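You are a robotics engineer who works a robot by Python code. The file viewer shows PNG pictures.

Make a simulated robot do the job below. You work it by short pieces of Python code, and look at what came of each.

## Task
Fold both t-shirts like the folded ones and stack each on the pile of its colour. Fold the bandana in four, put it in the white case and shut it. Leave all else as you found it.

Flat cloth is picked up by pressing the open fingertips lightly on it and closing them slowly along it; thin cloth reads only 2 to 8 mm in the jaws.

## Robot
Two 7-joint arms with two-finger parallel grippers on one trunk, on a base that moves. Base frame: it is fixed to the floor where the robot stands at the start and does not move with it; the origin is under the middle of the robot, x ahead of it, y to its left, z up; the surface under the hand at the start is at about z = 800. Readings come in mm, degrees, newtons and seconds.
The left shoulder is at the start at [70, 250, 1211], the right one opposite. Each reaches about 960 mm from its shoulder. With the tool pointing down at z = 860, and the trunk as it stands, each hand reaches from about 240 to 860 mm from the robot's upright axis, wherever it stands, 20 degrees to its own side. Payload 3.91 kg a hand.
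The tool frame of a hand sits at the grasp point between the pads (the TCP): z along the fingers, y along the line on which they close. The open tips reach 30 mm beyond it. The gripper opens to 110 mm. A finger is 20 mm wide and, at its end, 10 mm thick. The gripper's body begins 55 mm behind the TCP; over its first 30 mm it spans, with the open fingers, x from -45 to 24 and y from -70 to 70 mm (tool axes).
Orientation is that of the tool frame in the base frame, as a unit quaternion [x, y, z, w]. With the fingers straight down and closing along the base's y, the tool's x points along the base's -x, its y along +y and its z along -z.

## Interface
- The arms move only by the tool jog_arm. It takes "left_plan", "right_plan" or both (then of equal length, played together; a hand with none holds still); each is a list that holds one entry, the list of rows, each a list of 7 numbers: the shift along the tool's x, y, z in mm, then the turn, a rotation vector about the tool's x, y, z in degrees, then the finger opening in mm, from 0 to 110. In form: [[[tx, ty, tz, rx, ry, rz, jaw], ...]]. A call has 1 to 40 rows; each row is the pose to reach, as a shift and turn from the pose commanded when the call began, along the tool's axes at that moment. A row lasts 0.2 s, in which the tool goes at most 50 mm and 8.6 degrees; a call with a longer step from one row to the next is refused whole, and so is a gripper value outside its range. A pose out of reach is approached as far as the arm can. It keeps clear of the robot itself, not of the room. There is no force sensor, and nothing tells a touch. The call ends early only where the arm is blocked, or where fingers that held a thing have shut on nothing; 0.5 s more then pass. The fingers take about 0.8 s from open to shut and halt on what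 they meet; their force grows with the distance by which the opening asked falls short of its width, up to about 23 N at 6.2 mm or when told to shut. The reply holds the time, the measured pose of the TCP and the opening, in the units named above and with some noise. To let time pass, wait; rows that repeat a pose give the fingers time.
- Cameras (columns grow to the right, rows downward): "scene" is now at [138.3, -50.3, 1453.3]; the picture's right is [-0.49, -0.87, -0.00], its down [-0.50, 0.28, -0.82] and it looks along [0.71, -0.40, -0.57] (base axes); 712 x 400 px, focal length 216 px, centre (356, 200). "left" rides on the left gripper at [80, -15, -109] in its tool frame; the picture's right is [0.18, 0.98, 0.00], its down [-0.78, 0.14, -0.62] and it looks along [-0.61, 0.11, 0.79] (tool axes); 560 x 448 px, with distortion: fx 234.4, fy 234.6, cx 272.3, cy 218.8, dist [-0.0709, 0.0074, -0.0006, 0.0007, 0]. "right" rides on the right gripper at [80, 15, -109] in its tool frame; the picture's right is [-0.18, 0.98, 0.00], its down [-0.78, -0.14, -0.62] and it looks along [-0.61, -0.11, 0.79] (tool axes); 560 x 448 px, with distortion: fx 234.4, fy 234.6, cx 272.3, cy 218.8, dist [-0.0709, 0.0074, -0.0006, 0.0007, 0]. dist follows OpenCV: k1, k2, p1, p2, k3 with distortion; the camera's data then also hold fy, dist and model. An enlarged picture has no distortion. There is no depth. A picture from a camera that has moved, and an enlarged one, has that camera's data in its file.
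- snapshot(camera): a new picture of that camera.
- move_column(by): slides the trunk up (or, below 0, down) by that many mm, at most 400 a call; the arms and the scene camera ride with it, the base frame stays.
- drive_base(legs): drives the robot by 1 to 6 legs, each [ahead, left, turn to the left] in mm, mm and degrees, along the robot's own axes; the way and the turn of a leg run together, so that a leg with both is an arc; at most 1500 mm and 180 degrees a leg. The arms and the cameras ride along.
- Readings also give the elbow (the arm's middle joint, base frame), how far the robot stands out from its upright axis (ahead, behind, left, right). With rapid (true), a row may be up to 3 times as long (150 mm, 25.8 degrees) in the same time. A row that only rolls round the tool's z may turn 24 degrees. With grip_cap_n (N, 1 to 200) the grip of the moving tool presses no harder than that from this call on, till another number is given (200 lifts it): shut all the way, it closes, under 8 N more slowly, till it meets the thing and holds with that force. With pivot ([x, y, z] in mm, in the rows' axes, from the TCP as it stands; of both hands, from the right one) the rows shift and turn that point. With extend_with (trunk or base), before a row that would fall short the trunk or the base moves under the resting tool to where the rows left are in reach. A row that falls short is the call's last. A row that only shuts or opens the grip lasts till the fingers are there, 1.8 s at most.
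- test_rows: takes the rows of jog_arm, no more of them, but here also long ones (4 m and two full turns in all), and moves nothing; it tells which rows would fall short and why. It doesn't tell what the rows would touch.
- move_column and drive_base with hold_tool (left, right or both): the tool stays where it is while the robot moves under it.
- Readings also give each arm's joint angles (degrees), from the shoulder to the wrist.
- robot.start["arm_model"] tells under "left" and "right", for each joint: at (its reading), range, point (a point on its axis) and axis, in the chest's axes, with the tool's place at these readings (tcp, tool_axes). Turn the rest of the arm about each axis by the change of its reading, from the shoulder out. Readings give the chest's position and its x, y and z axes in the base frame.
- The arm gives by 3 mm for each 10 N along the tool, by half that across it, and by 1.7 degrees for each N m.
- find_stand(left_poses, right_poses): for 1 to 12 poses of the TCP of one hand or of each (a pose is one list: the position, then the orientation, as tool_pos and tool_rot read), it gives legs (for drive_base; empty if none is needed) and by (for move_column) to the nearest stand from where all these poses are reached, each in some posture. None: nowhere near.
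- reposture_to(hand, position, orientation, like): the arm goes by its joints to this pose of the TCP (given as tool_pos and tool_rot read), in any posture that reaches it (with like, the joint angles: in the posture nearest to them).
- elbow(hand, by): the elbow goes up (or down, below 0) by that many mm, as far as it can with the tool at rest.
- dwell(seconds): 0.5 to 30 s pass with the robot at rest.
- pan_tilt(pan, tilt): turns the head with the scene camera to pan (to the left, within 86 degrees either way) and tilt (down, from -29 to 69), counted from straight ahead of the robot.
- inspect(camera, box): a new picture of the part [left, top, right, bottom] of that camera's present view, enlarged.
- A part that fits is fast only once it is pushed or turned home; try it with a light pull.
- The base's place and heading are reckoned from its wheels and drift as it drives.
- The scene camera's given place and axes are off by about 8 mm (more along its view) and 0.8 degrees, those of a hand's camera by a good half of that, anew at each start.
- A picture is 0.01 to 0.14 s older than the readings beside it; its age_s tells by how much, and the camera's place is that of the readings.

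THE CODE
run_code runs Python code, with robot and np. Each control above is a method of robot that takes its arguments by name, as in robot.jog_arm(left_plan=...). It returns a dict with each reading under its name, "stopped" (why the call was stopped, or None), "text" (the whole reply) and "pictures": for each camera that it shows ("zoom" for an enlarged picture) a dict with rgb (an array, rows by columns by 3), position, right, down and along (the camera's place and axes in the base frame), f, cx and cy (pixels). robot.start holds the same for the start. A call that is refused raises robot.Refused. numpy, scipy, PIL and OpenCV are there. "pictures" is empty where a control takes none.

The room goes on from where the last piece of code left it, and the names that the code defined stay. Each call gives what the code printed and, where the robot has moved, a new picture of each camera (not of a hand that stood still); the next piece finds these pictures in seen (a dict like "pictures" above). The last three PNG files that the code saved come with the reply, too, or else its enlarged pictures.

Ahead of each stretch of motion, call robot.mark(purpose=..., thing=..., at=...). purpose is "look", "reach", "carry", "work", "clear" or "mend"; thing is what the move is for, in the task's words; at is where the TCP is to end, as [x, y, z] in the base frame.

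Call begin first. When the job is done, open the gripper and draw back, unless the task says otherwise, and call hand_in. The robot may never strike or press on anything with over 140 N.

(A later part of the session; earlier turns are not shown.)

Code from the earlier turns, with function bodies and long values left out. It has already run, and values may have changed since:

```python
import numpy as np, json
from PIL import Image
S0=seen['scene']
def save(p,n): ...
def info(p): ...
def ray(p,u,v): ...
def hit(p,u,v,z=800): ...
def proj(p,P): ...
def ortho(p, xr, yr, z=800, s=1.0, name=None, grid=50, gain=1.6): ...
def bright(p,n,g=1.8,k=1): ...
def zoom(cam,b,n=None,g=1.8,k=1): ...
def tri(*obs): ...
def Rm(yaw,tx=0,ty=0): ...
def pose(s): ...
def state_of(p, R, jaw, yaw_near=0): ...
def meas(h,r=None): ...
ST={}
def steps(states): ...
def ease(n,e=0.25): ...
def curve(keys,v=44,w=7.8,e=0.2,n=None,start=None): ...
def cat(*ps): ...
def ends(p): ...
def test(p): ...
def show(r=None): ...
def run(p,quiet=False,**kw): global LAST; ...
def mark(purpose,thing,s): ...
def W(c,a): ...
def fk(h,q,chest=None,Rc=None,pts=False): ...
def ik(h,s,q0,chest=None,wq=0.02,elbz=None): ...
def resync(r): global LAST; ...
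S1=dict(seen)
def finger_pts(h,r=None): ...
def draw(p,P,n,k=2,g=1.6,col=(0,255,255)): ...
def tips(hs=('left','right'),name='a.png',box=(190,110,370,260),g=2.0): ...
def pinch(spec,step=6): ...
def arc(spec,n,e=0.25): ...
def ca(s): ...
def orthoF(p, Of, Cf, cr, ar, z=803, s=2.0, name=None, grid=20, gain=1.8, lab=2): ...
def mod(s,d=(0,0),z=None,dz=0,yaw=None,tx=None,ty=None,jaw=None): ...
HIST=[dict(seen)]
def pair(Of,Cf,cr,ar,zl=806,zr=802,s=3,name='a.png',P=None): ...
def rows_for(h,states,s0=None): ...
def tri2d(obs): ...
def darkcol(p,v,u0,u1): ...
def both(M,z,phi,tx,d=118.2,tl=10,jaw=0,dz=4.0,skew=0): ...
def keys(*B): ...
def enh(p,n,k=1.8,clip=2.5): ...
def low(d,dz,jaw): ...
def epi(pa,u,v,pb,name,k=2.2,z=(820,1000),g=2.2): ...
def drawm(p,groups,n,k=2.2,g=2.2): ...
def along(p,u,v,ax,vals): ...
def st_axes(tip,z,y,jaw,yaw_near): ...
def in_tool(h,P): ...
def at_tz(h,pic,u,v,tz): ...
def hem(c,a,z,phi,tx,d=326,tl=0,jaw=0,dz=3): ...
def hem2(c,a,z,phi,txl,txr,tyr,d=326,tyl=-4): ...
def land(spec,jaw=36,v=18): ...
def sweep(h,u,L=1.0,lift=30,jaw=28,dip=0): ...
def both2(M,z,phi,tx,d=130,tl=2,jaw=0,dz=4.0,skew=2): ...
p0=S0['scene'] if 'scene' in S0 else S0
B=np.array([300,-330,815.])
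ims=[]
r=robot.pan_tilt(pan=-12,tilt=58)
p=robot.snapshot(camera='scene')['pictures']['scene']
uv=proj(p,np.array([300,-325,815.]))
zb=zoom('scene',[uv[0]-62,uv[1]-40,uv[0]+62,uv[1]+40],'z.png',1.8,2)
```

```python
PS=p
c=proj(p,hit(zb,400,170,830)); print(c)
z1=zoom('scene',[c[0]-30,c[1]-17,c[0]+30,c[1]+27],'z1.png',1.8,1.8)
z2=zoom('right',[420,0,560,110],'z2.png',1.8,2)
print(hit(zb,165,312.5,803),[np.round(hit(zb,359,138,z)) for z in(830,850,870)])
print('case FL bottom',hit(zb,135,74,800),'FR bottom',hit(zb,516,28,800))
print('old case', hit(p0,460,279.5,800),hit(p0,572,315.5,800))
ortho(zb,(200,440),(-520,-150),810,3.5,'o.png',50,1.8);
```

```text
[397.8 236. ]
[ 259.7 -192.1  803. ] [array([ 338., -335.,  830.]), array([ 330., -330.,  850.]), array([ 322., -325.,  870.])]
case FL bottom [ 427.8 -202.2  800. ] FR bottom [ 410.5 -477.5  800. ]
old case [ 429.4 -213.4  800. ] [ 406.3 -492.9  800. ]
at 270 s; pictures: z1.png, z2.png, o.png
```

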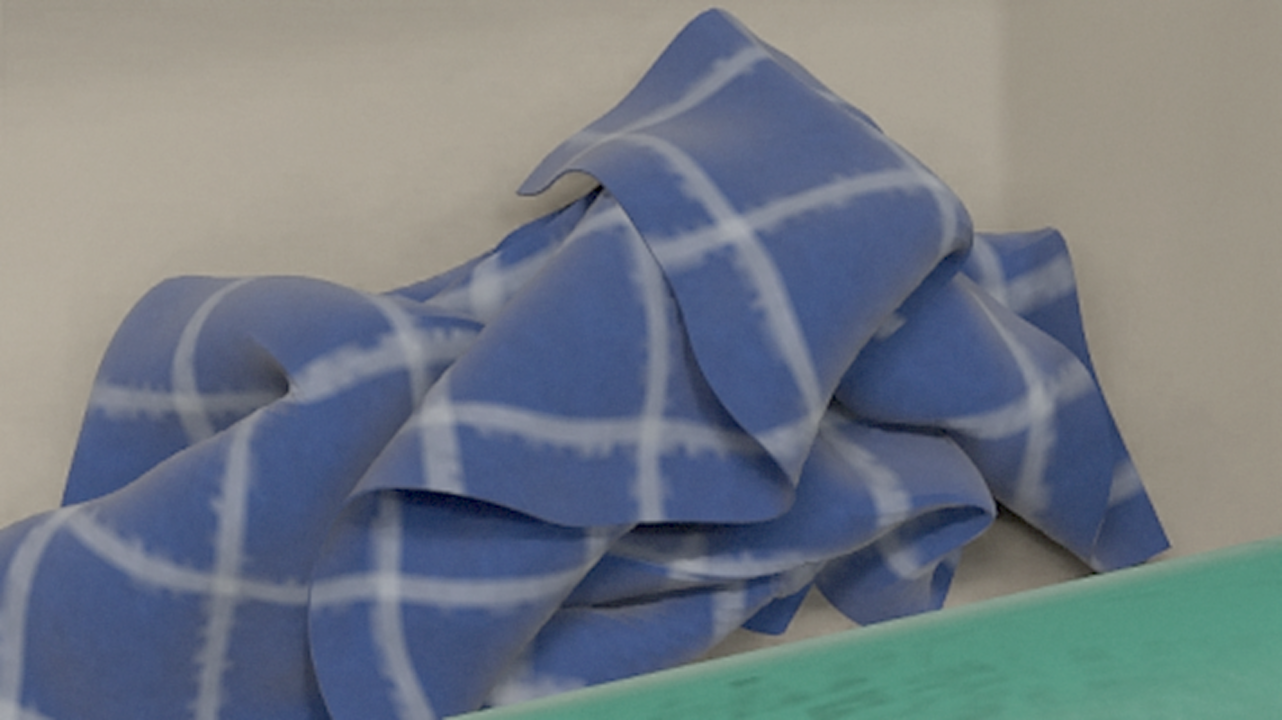

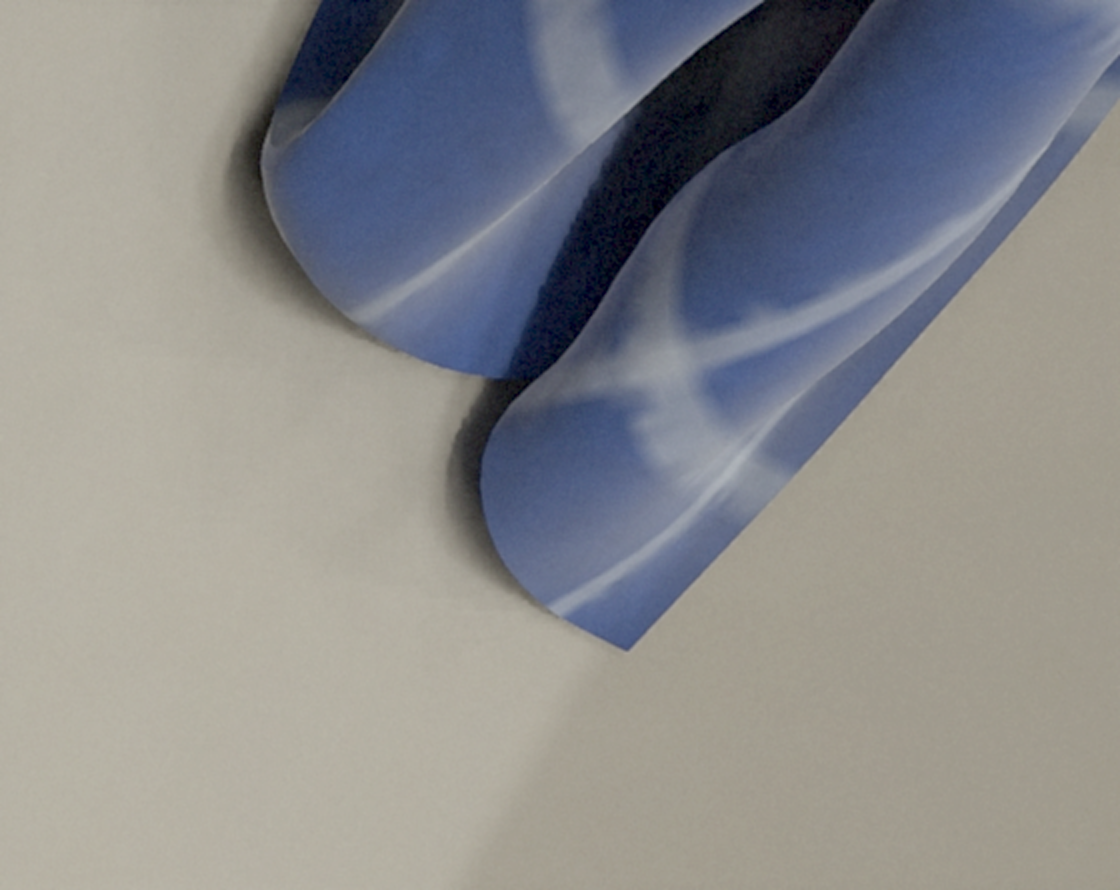

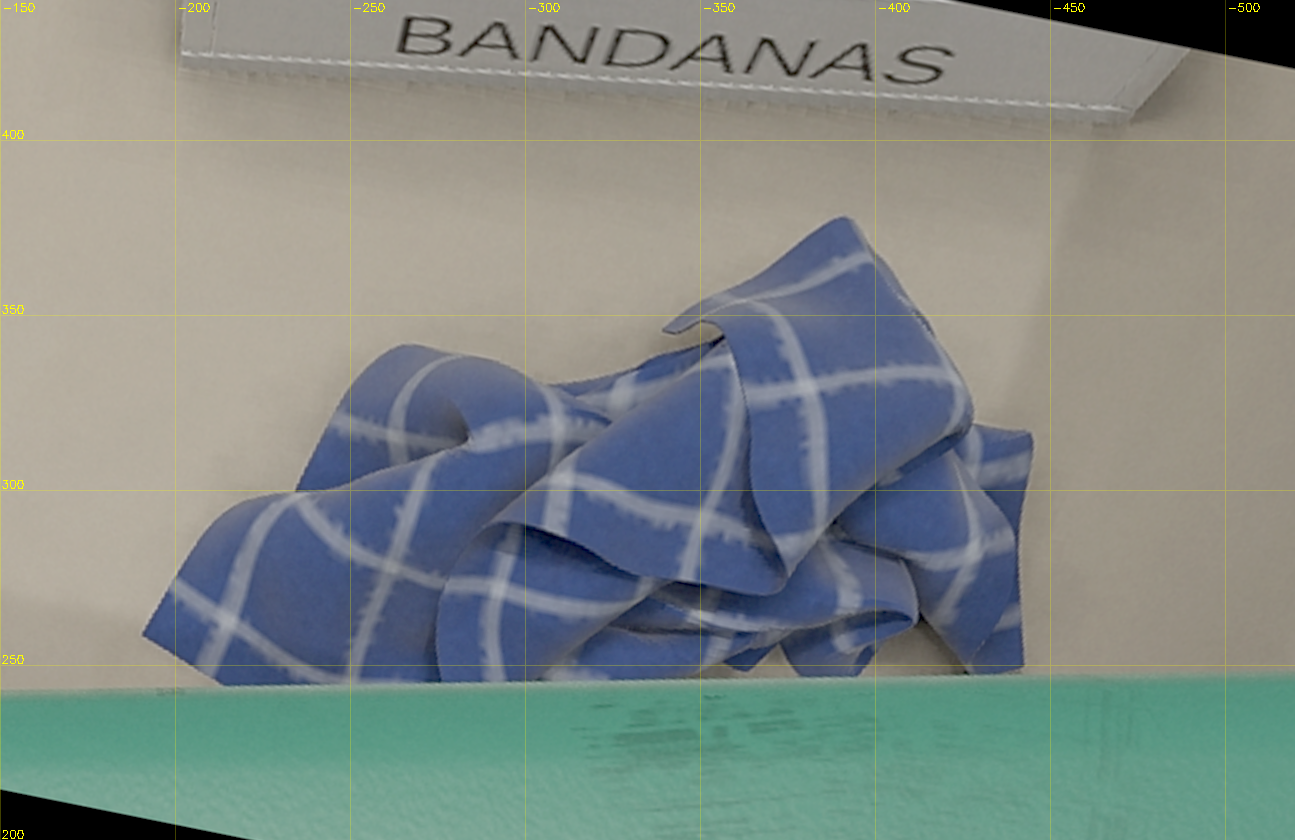

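```python
print(hit(z2,314,325,801),hit(z2,241,240,801),hit(z2,450,175,801))
Lh=np.array([285,-140,900,238,0,0,36.]); Rh=np.array([335,-365,935,-180,0,0,36.])
p=curve({'left':[Lh],'right':[Rh]})
test(p)
print([ (j['range']) for j in robot.start['arm_model']['right']['joints']] if 'joints' in robot.start['arm_model']['right'] else robot.start['arm_model']['right'])
```

```text
[ 266.8 -193.2  801. ] [ 297.2 -221.6  801. ] [ 247.1 -226.   801. ]
15 rows: every row is in reach
{'at': [45.71, 109.93, -25.6, 124.57, -66.09, 99.59, -155.13], 'range': [[-66.0, 170.0], [-23.0, 147.0], [-147.0, 147.0], [2.0, 144.0], [-164.0, 164.0], [-115.0, 115.0], [-172.0, 172.0]], 'point': [[66.6, -172.2, 0.8], [66.6, -247.8, 1.0], [37.3, -360.6, 29.6], [-12.8, -626.6, 103.8], [99.6, -594.9, 131.4], [325.1, -491.2, 172.9], [325.1, -491.4, 117.9]], 'axis': [[0.0, -1.0, 0.0018], [-0.6962, -0.0013, -0.7178], [-0.2447, -0.9397, 0.239], [-0.3077, 0.309, 0.8999], [0.896, 0.4125, 0.1647], [-0.4175, 0.9087, -0.0043], [0.0001, -0.0047, -1.0]], 'slides': [False, False, False, False, False, False, False], 'tcp': [325.1, -492.1, -17.1], 'tool_axes': [[-1.0, 0.0034, -0.0002], [0.0034, 1.0, -0.0047], [0.0001, -0.0047, -1.0]]}
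at 270 s; pictures: scene
```

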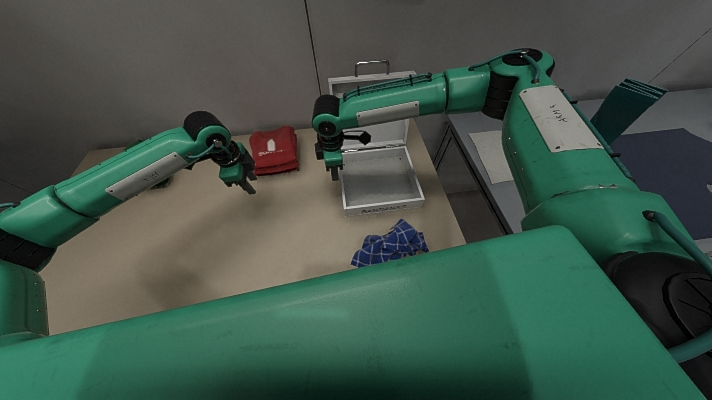

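```python
mark('reach','bandana',Rh)
run(p)
zr=zoom('right',[150,30,410,238],'zr.png',1.8,2)
zl=zoom('left',[150,30,410,238],'zl.png',1.8,2)
```

```text
left tip [ 285.  -139.6  899.5  238.     0.1   -0.1   36.7] err [ 0.   0.4 -0.5 -0.   0.1 -0.1] J [61, 21, -90, 127, -118, 97, 161] elb [348, 224, 1083]
right tip [ 334.3 -364.6  934.8 -180.2    0.2    0.1   37.4] err [-0.7  0.4 -0.2 -0.2  0.2  0.1] J [93, 53, -115, 136, 74, -73, -94] elb [282, -714, 1271]
t 274.0 base [-48.0, -158.1, 0.8] chest [-44.9, -159.1, 1267.7] stopped None
at 274 s; pictures: scene, right, left, zr.png, zl.png
```

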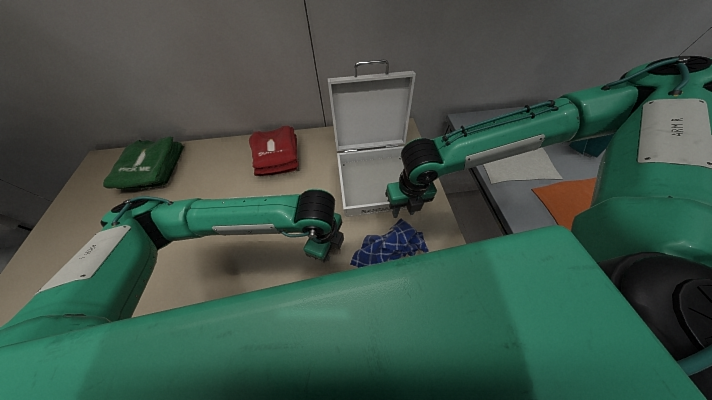

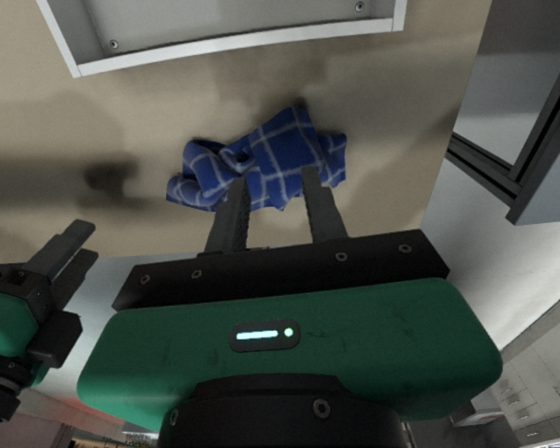

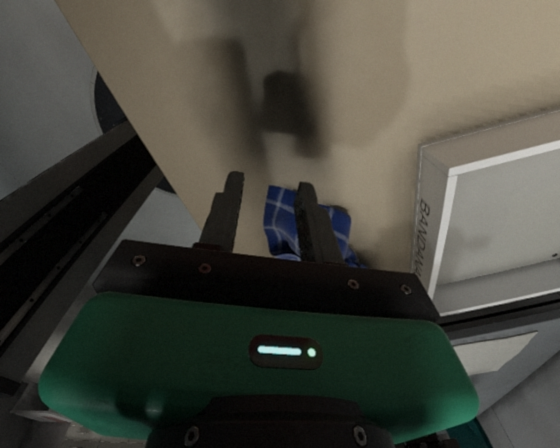

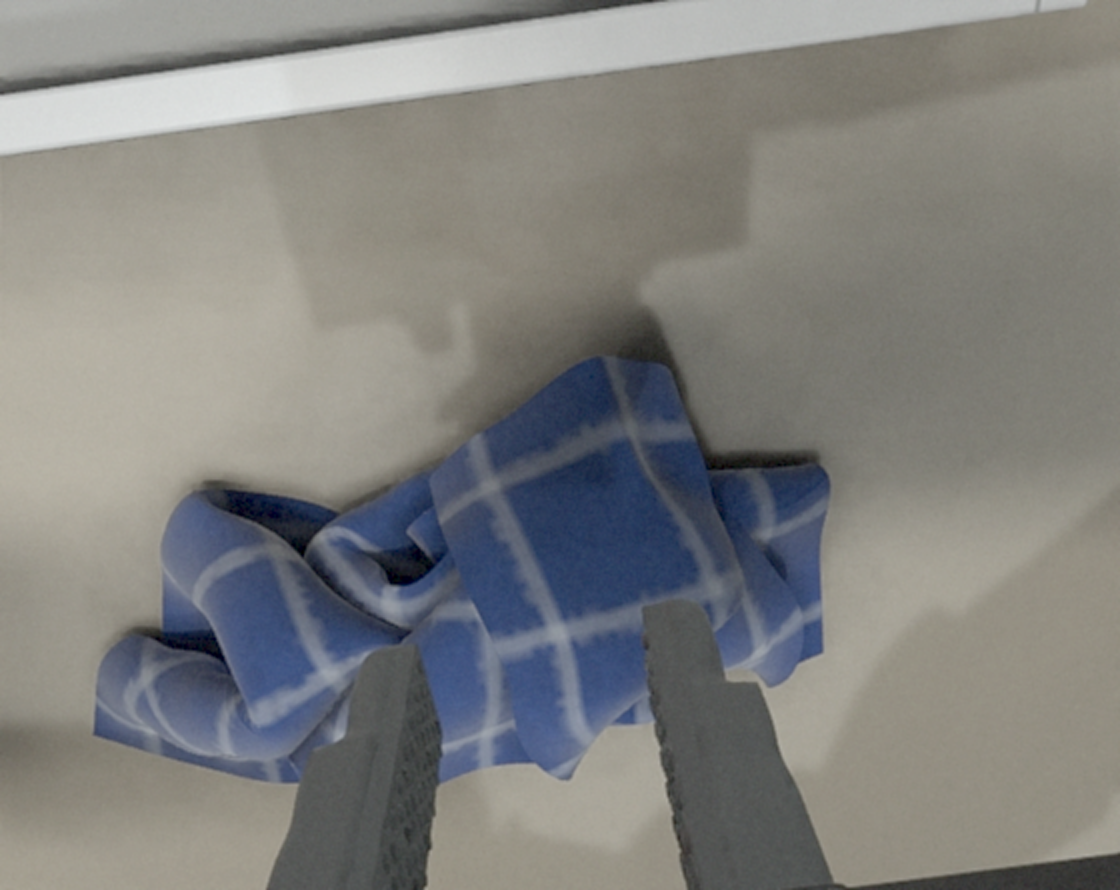

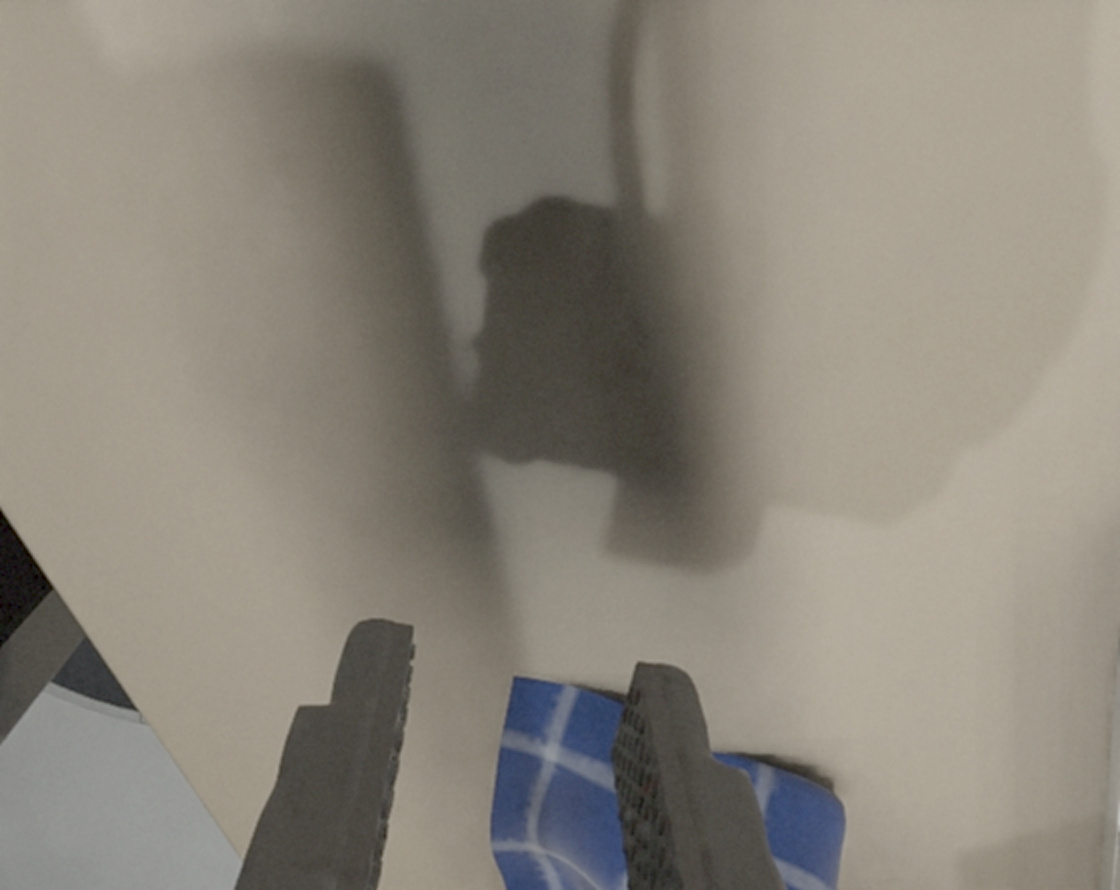

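```python
k1=1.8
def T2(a,b): return tri((z1,a[0]/k1,a[1]/k1),(zr,b[0]/2,b[1]/2))
print('K2',T2((518,192),(430,477)))
print('cross1',T2((622,133),(492,487)))
print('cross2',T2((738,230),(556,632)))
print('cross3',T2((762,52),(632,425)))
print('cross4',T2((925,178),(715,588)))
print('edge stripe1',T2((548,152),(440,517)))
print('edge stripe2',T2((660,260),(497,650)))
print('fold',T2((793,485),(568,778)))
print('under cross',T2((655,432),(487,735)))
print('under cross2',T2((620,212),(478,605)))
print('K1 r',hit(zr,47,367,801),'K1 l',hit(zl,257,338,803),'scene',hit(zb,165,312.5,801))
print('K1 edges l',hit(zl,251,370,803),hit(zl,287,342,803))
zr2=zoom('right',[215,95,335,191],'zr2.png',2.2,2)
```

```text
K2 (array([ 338.3, -337.7,  825.5]), [2.2, 2.2])
cross1 (array([ 338.9, -355.7,  845.1]), [1.6, 1.6])
cross2 (array([ 307.8, -365.7,  864.5]), [1.7, 1.7])
cross3 (array([ 348.7, -388.7,  848.1]), [3.4, 3.4])
cross4 (array([ 311.7, -404.4,  863.1]), [2.1, 2.1])
edge stripe1 (array([ 335.8, -340.8,  848.2]), [3.0, 3.0])
edge stripe2 (array([ 305.1, -350.1,  863.4]), [2.0, 2.0])
fold (array([ 260.3, -361.5,  859.9]), [1.6, 1.6])
under cross (array([ 275.8, -341.3,  855.7]), [1.8, 1.8])
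under cross2 (array([ 316.7, -347.1,  860.3]), [2.6, 2.6])
K1 r [ 264.7 -199.8  801. ] K1 l [ 260.9 -187.5  803. ] scene [ 260.2 -192.1  801. ]
K1 edges l [ 249.3 -206.5  803. ] [ 276.  -196.3  803. ]
at 274 s; pictures: zr2.png
```

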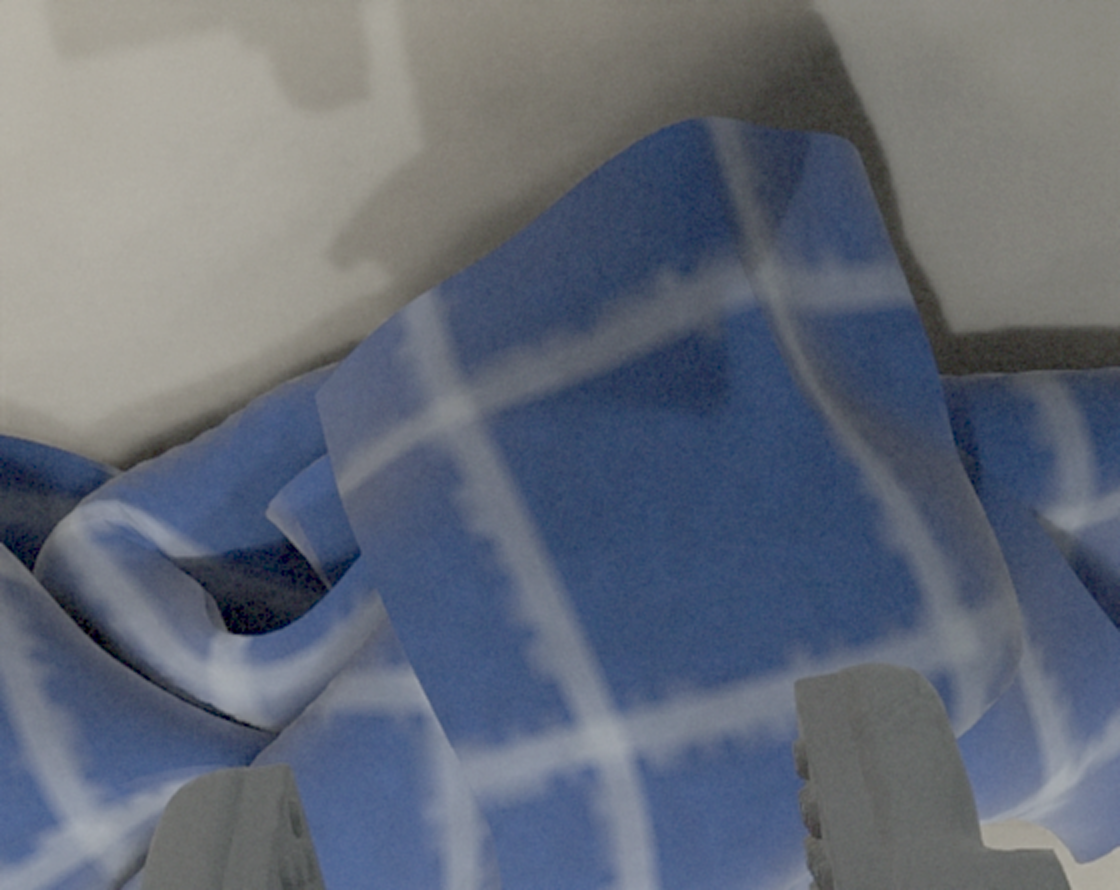

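```python
K1=np.array([261,-187.5]); u1=np.array([-0.52,-0.854]); u2=np.array([0.854,-0.52])
G=K1+13*u1+18*u2; print(G)
s1=np.r_[G,826,238.7,0,0,28]; s2=np.r_[G,797.5,238.7,0,0,28]
p=curve({'left':[np.r_[G+[3,14],858,238.5,0,0,30],s1,s2]},v=24,e=0.35)
mark('reach','bandana',s2); run(p)
zl=zoom('left',[190,110,350,238],'zl.png',2.0,2)
```

```text
[ 269.6 -208. ]
left tip [ 270.1 -208.6  801.9  238.9   -0.6    0.1   27.3] err [ 0.5 -0.7  4.4  0.2 -0.6  0.1] J [54, 12, -98, 113, -130, 90, 162] elb [334, 158, 1031]
right tip [ 334.6 -365.   935.1 -180.2    0.3    0.1   37.4] err [-0.4 -0.   0.1 -0.2  0.3  0.1] J [93, 53, -115, 136, 74, -73, -95] elb [281, -714, 1271]
t 276.3 base [-48.0, -158.0, 0.8] chest [-45.9, -159.5, 1267.9] stopped None
at 276 s; pictures: scene, left, zl.png
```

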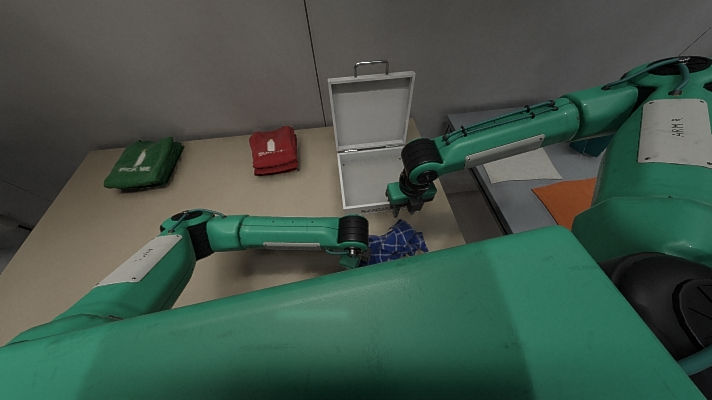

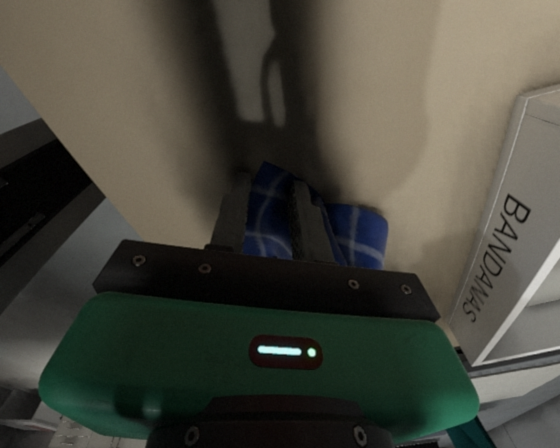

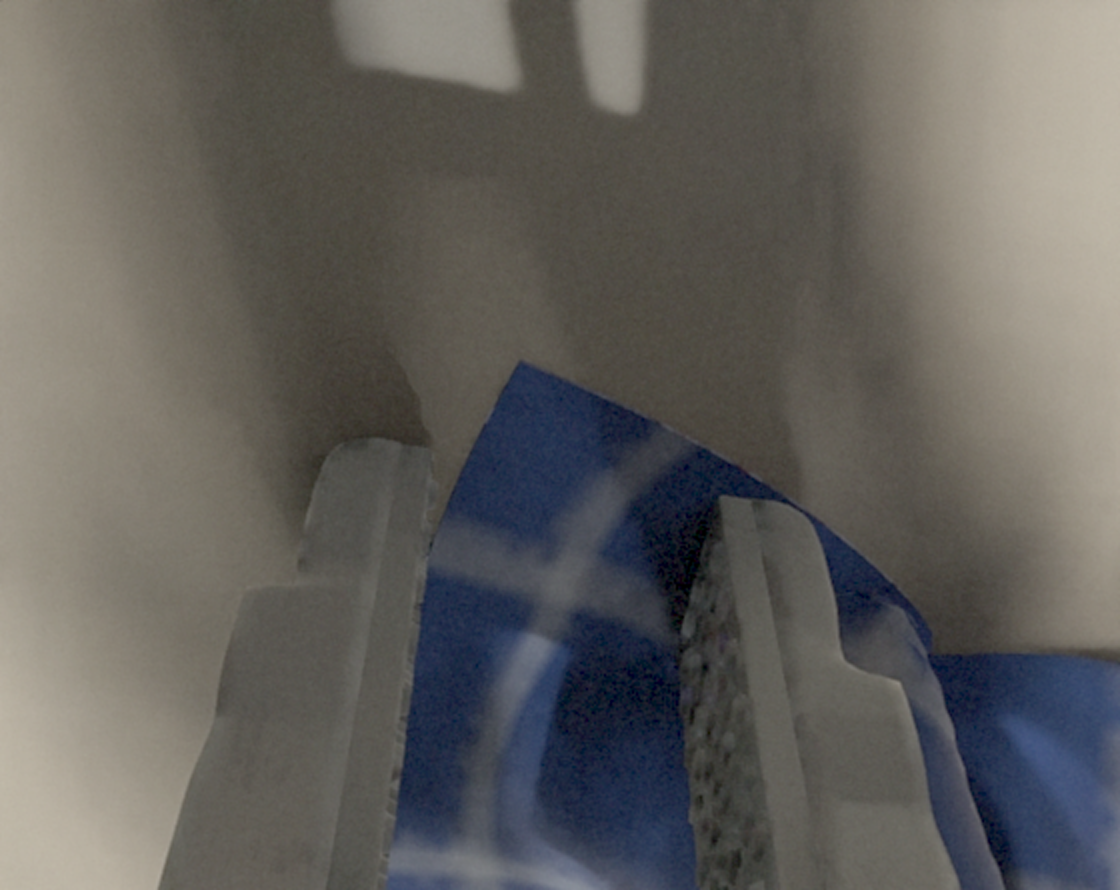

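```python
p=pinch({'left':(9*u2,798.5)},step=5)
mark('work','bandana',p['left'][-1]); run(p)
zl=zoom('left',[190,110,350,238],'zl.png',2.0,2)
```

```text
left tip [ 276.4 -212.8  802.1  238.8    0.    -0.3    0.4] err [-0.9 -0.2  3.6  0.1  0.  -0.3] J [54, 11, -98, 112, -128, 90, 161] elb [336, 154, 1032]
right tip [ 334.4 -364.9  935.5 -180.2    0.3    0.1   37.4] err [-0.6  0.1  0.5 -0.2  0.3  0.1] J [93, 53, -115, 136, 74, -73, -95] elb [281, -714, 1271]
t 282.6 base [-48.0, -158.1, 0.8] chest [-46.1, -159.4, 1267.7] stopped None
at 283 s; pictures: scene, left, zl.png
```

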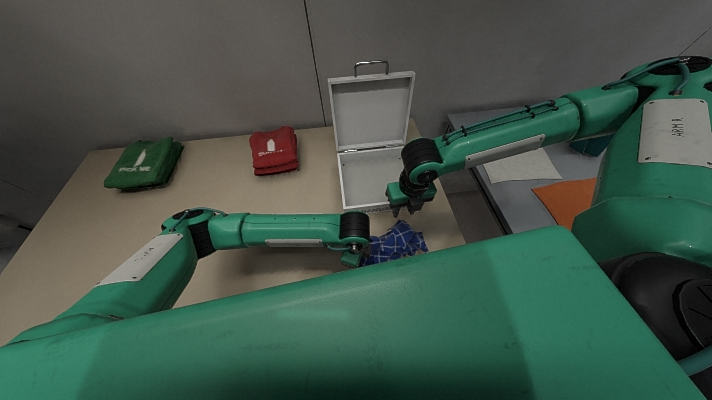

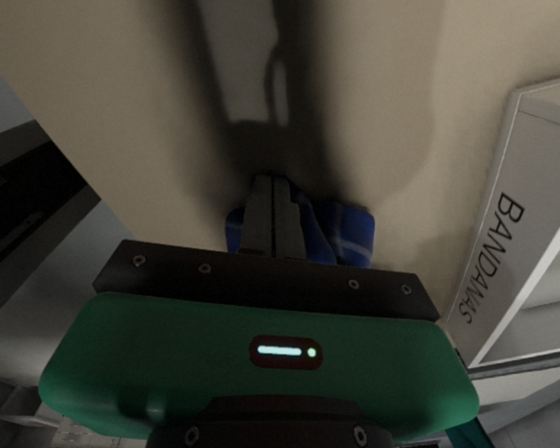

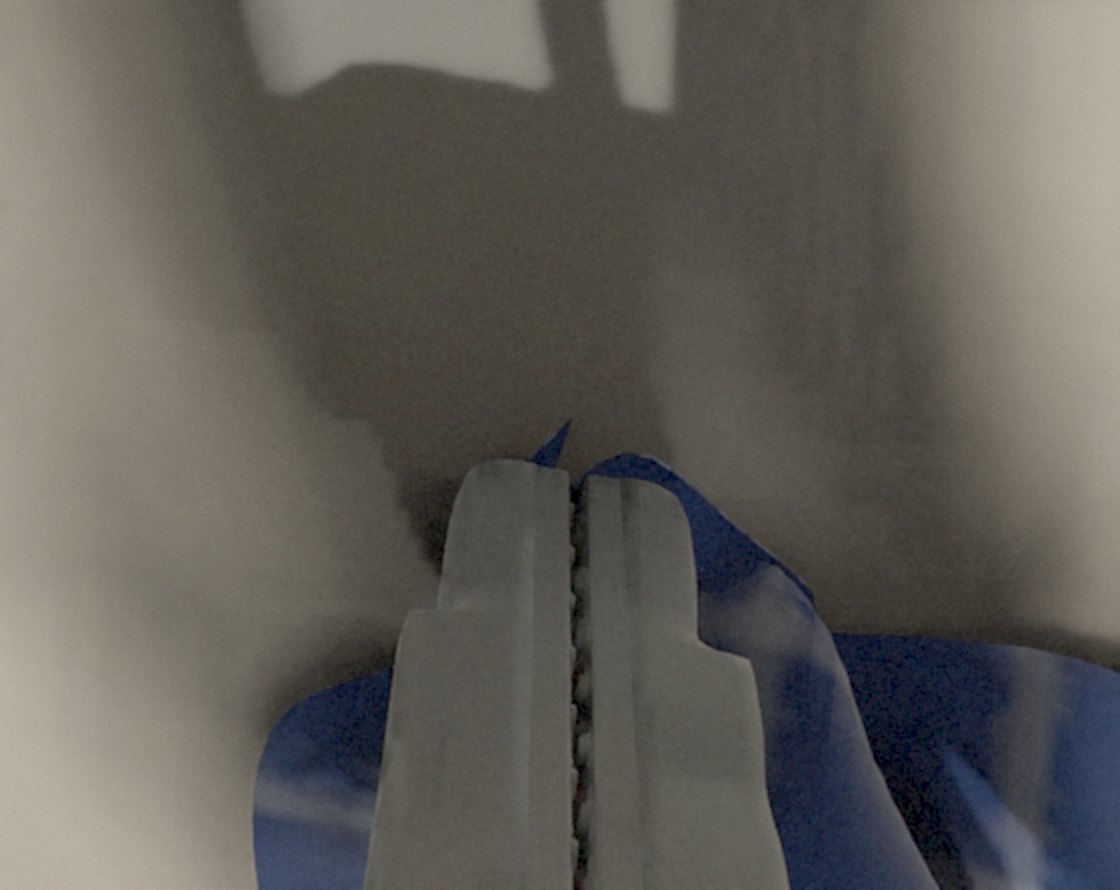

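```python
s=np.array([285,-185,930,246,0,0,0.])
p=curve({'left':[mod(ST['left'],dz=35),s]},v=34,e=0.25)
mark('carry','bandana',s); run(p)
zl=zoom('left',[170,90,370,250],'zl.png',2.0,1.5)
pr=robot.snapshot(camera='right')['pictures']['right']; bright(pr,'r.png',1.8,2)
```

```text
left tip [ 284.8 -185.2  930.3  246.1    0.1    0.3    0. ] err [-0.2 -0.2  0.3  0.1  0.1  0.3] J [61, 13, -86, 124, -116, 103, 172] elb [362, 169, 1079]
right tip [ 334.8 -365.2  935.3 -180.2    0.3    0.1   37.4] err [-0.2 -0.2  0.3 -0.2  0.3  0.1] J [93, 53, -115, 136, 74, -73, -95] elb [281, -714, 1271]
t 284.2 base [-48.0, -158.1, 0.8] chest [-44.8, -159.5, 1268.0] stopped None
at 284 s; pictures: scene, left, zl.png, r.png
```

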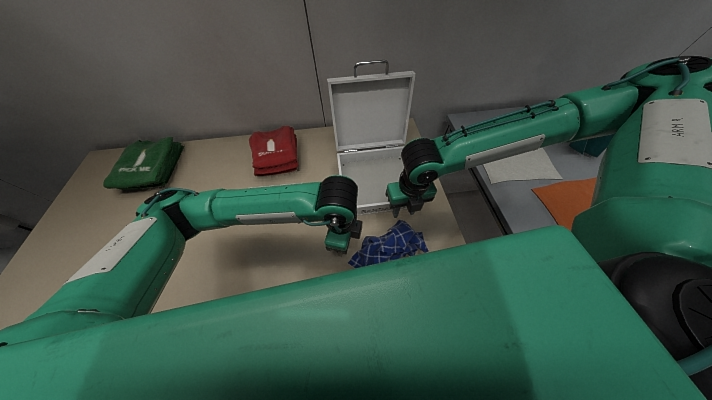

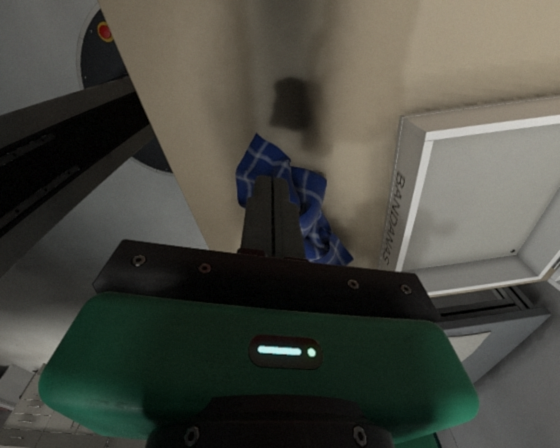

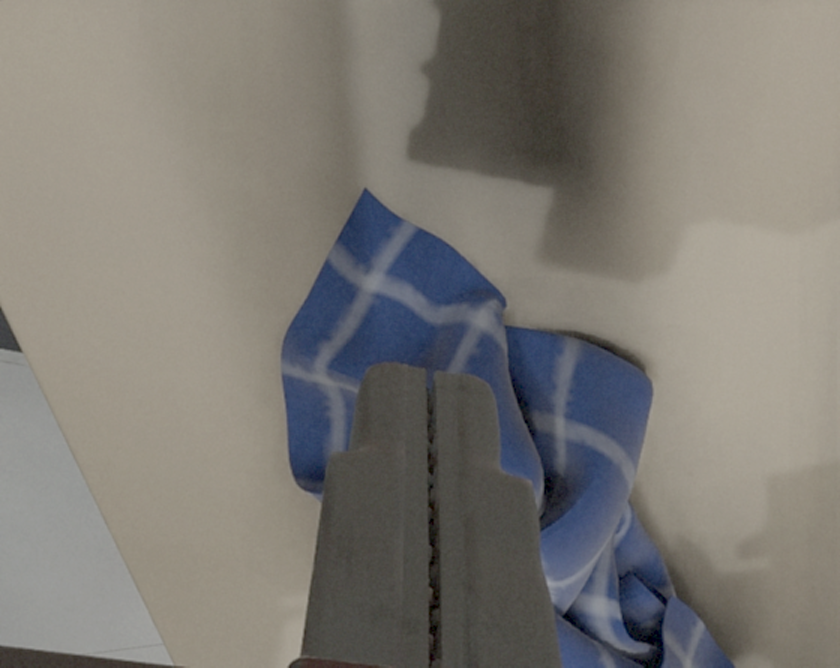

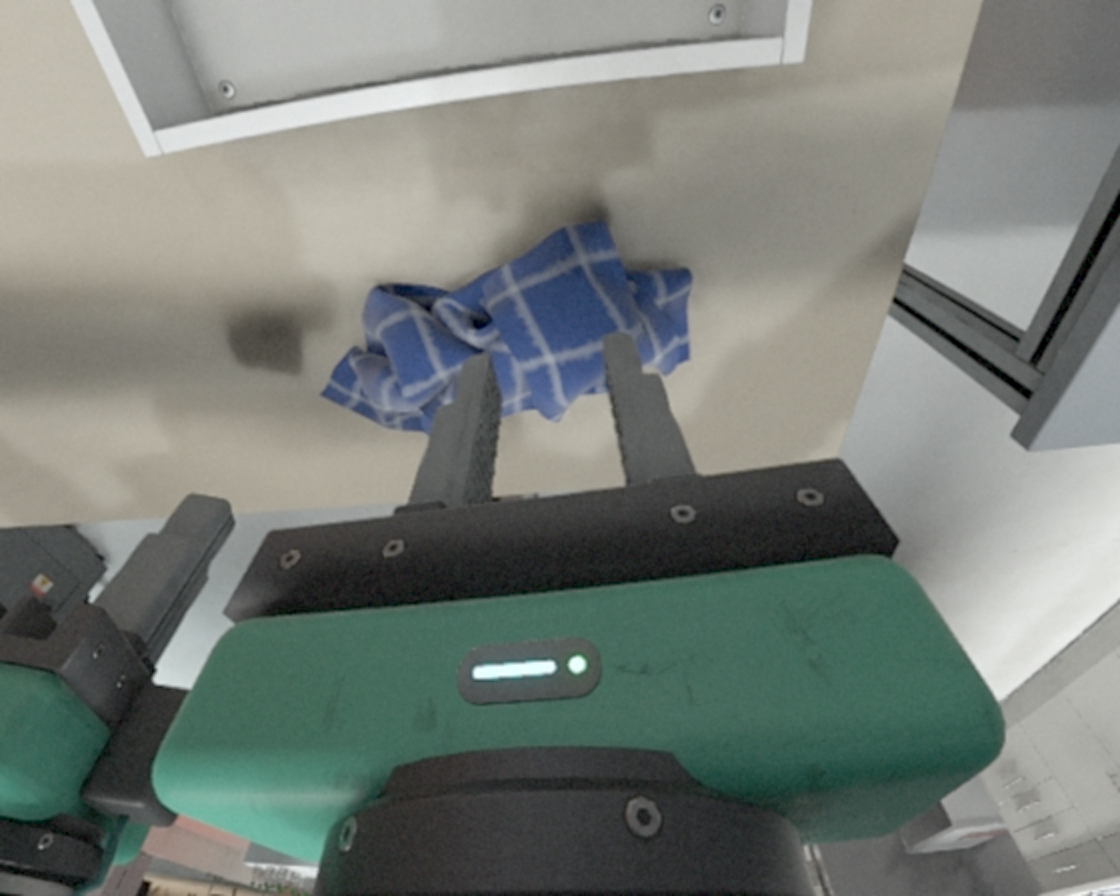

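```python
for n,(u,v) in dict(K1=(366,188),e1a=(328,253),e1b=(283,345),e2a=(412,223),e2b=(505,298),x=(372,283)).items(): print(n,hit(zl,u/1.5,v/1.5,803))
ortho(zl,(200,380),(-320,-150),803,5,'o.png',20,2.0);
z3=zoom('right',[145,130,245,230],'z3.png',2.2,2)
```

```text
K1 [ 266.2 -183.   803. ]
e1a [ 250.5 -198.1  803. ]
e1b [ 228.3 -222.6  803. ]
e2a [ 276.1 -195.4  803. ]
e2b [ 297.4 -223.6  803. ]
x [ 260.3 -209.8  803. ]
at 284 s; pictures: o.png, z3.png
```

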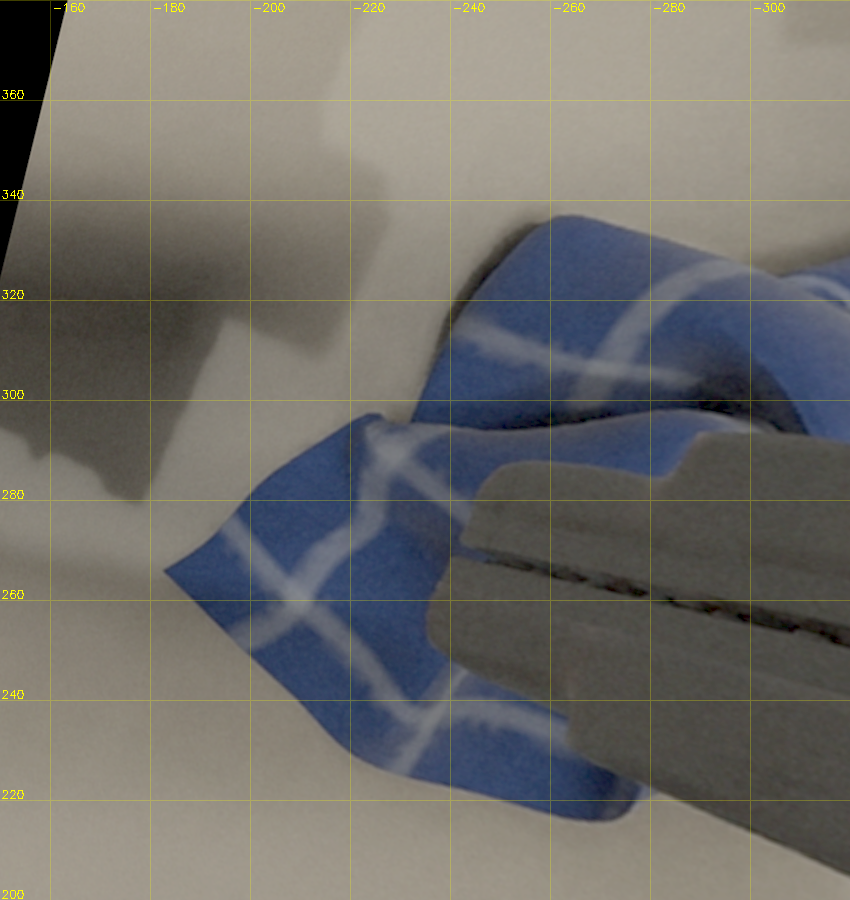

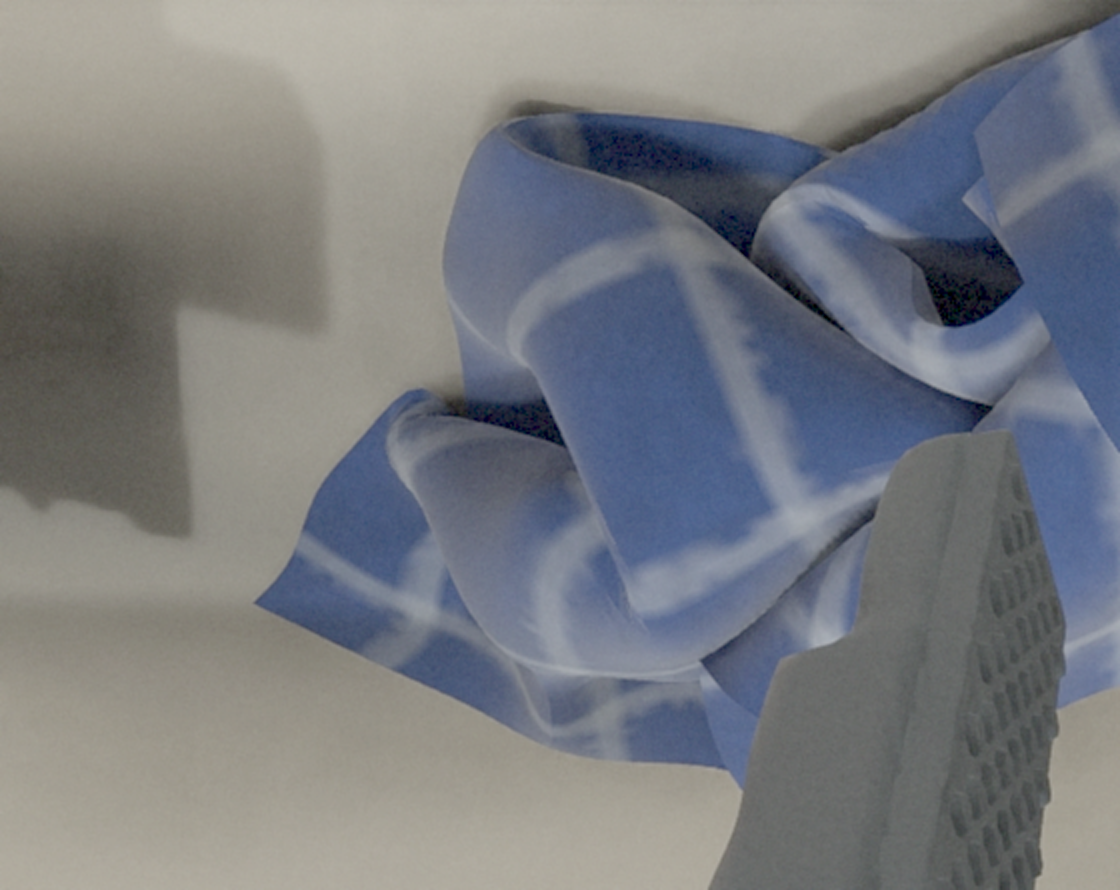

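```python
K1=np.array([266.2,-183.]); u1=np.array([-0.71,-0.704]); u2=np.array([0.66,-0.751])
G=K1+29*u1+15*u2; print(G)
s1=np.r_[G,828,137,0,0,40]; s2=np.r_[G,798,137,0,0,40]
p=curve({'left':[np.r_[G+[8,12],880,160,0,0,36],s1,s2]},v=26,w=8.2,e=0.25)
mark('mend','bandana',s2); run(p)
zl=zoom('left',[190,110,350,238],'zl.png',2.0,2)
```

```text
[ 255.5 -214.7]
left tip [ 255.7 -214.7  802.   137.1   -0.1   -0.1   39.8] err [ 0.2 -0.1  4.   0.1 -0.1 -0.1] J [66, 7, -111, 113, -122, 80, 70] elb [380, 126, 1100]
right tip [ 334.6 -364.9  935.1 -180.2    0.2    0.1   37.4] err [-0.4  0.1  0.1 -0.2  0.2  0.1] J [93, 53, -115, 136, 74, -72, -95] elb [282, -714, 1271]
t 288.7 base [-48.0, -158.0, 0.8] chest [-45.8, -159.2, 1268.1] stopped None
at 289 s; pictures: scene, left, zl.png
```

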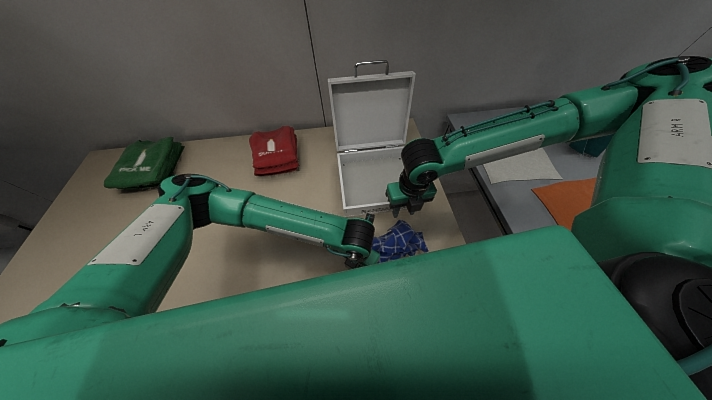

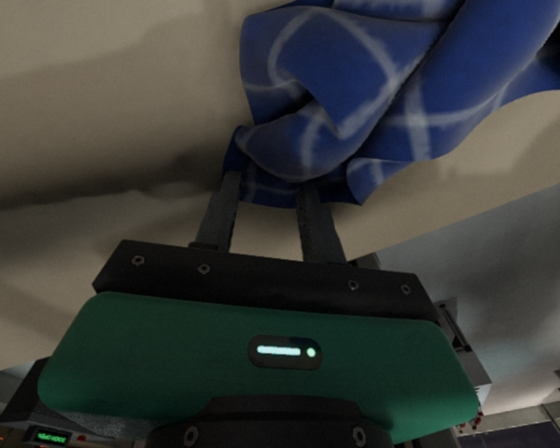

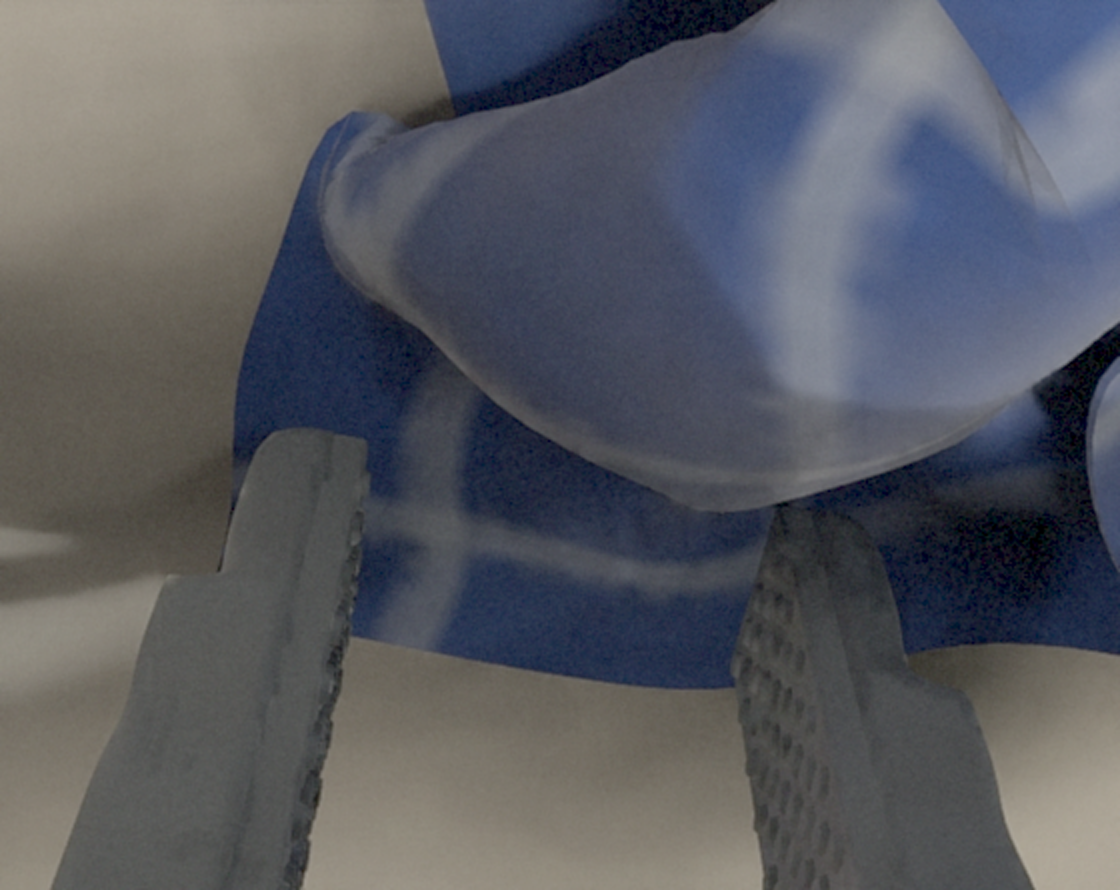

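```python
p=pinch({'left':(12*u1,798.5)},step=6)
mark('mend','bandana',p['left'][-1]); run(p)
zl=zoom('left',[190,110,350,238],'zl.png',2.0,2)
```

```text
left tip [ 247.7 -223.   802.1  136.9    0.3    0.1    5.1] err [ 0.7  0.1  3.6 -0.1  0.3  0.1] J [66, 5, -111, 113, -122, 81, 71] elb [379, 115, 1096]
right tip [ 334.6 -364.9  935.3 -180.2    0.3    0.1   37.4] err [-0.4  0.1  0.3 -0.2  0.3  0.1] J [93, 53, -115, 136, 74, -73, -95] elb [281, -714, 1271]
t 295.2 base [-48.0, -158.1, 0.8] chest [-45.5, -159.4, 1267.9] stopped None
at 295 s; pictures: scene, left, zl.png
```

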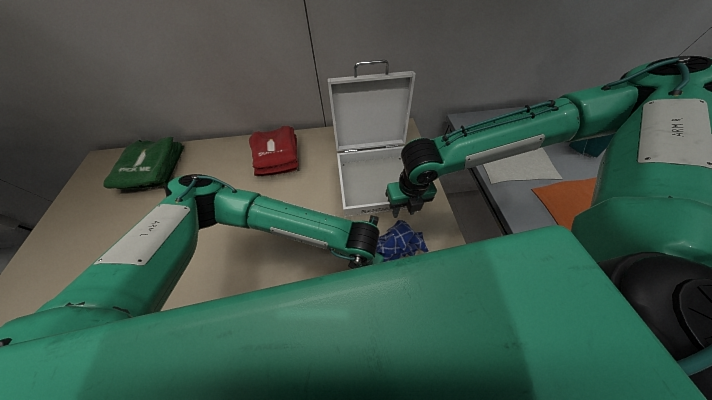

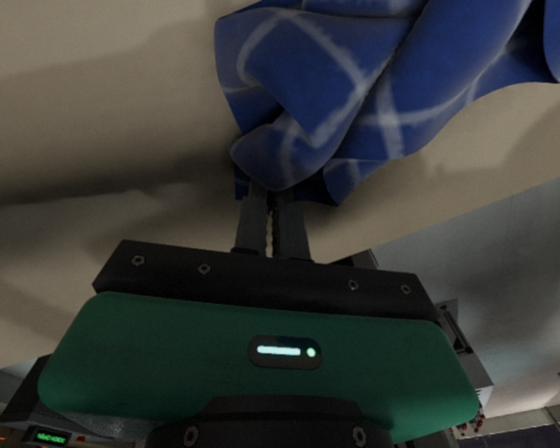

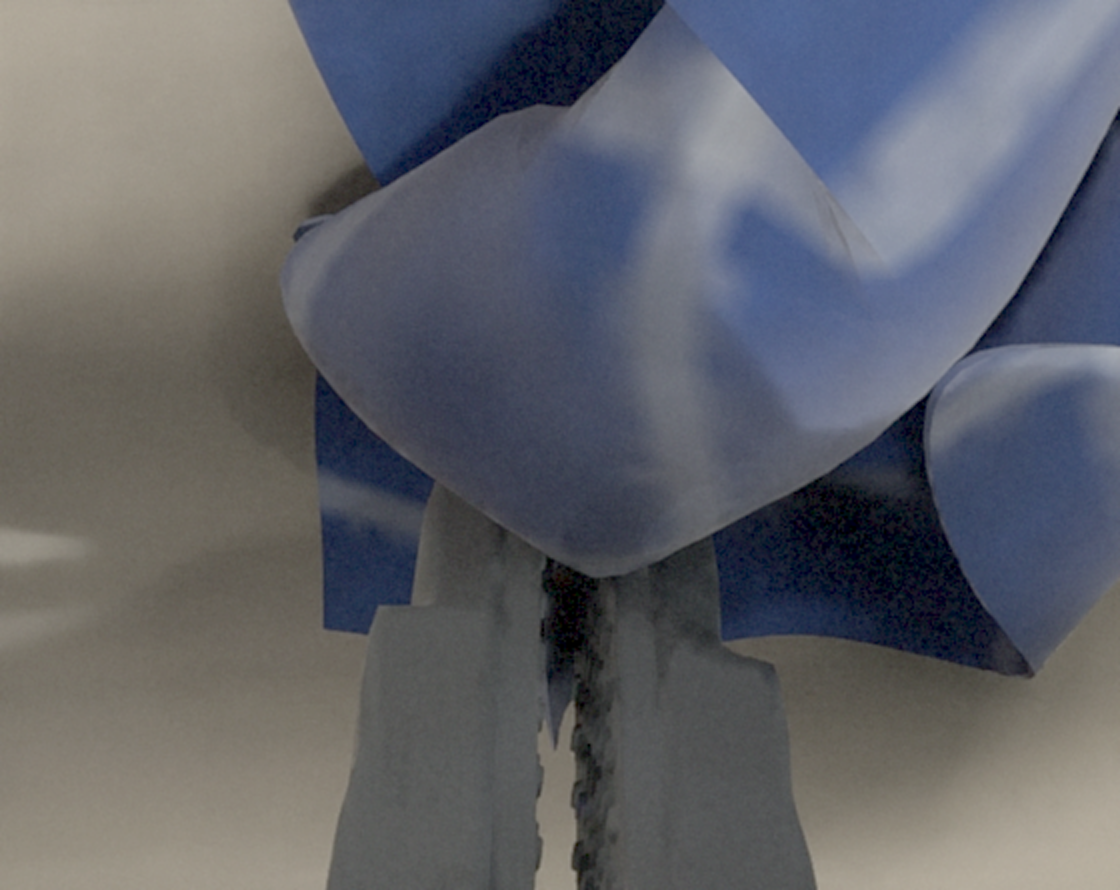

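```python
L0=ST['left']; R0=ST['right']
KL=[mod(L0,(2,3),z=850),np.array([262,-170,1000,145,0,0,0.]),np.array([310,-70,1170,155,0,0,0.]),np.array([390,-10,1320,160,0,0,0.])]
KR=[mod(R0,(2,-6),dz=8,yaw=-190),np.array([350,-385,975,-215,0,-8,45.]),np.array([375,-330,1000,-248,0,-25,55.]),np.array([390,-230,1000,-272,0,-45,60.])]
p=curve({'left':KL,'right':KR},v=36,e=0.25)
r=test(p)
```

```text
23 rows: every row is in reach
at 295 s; pictures: scene
```

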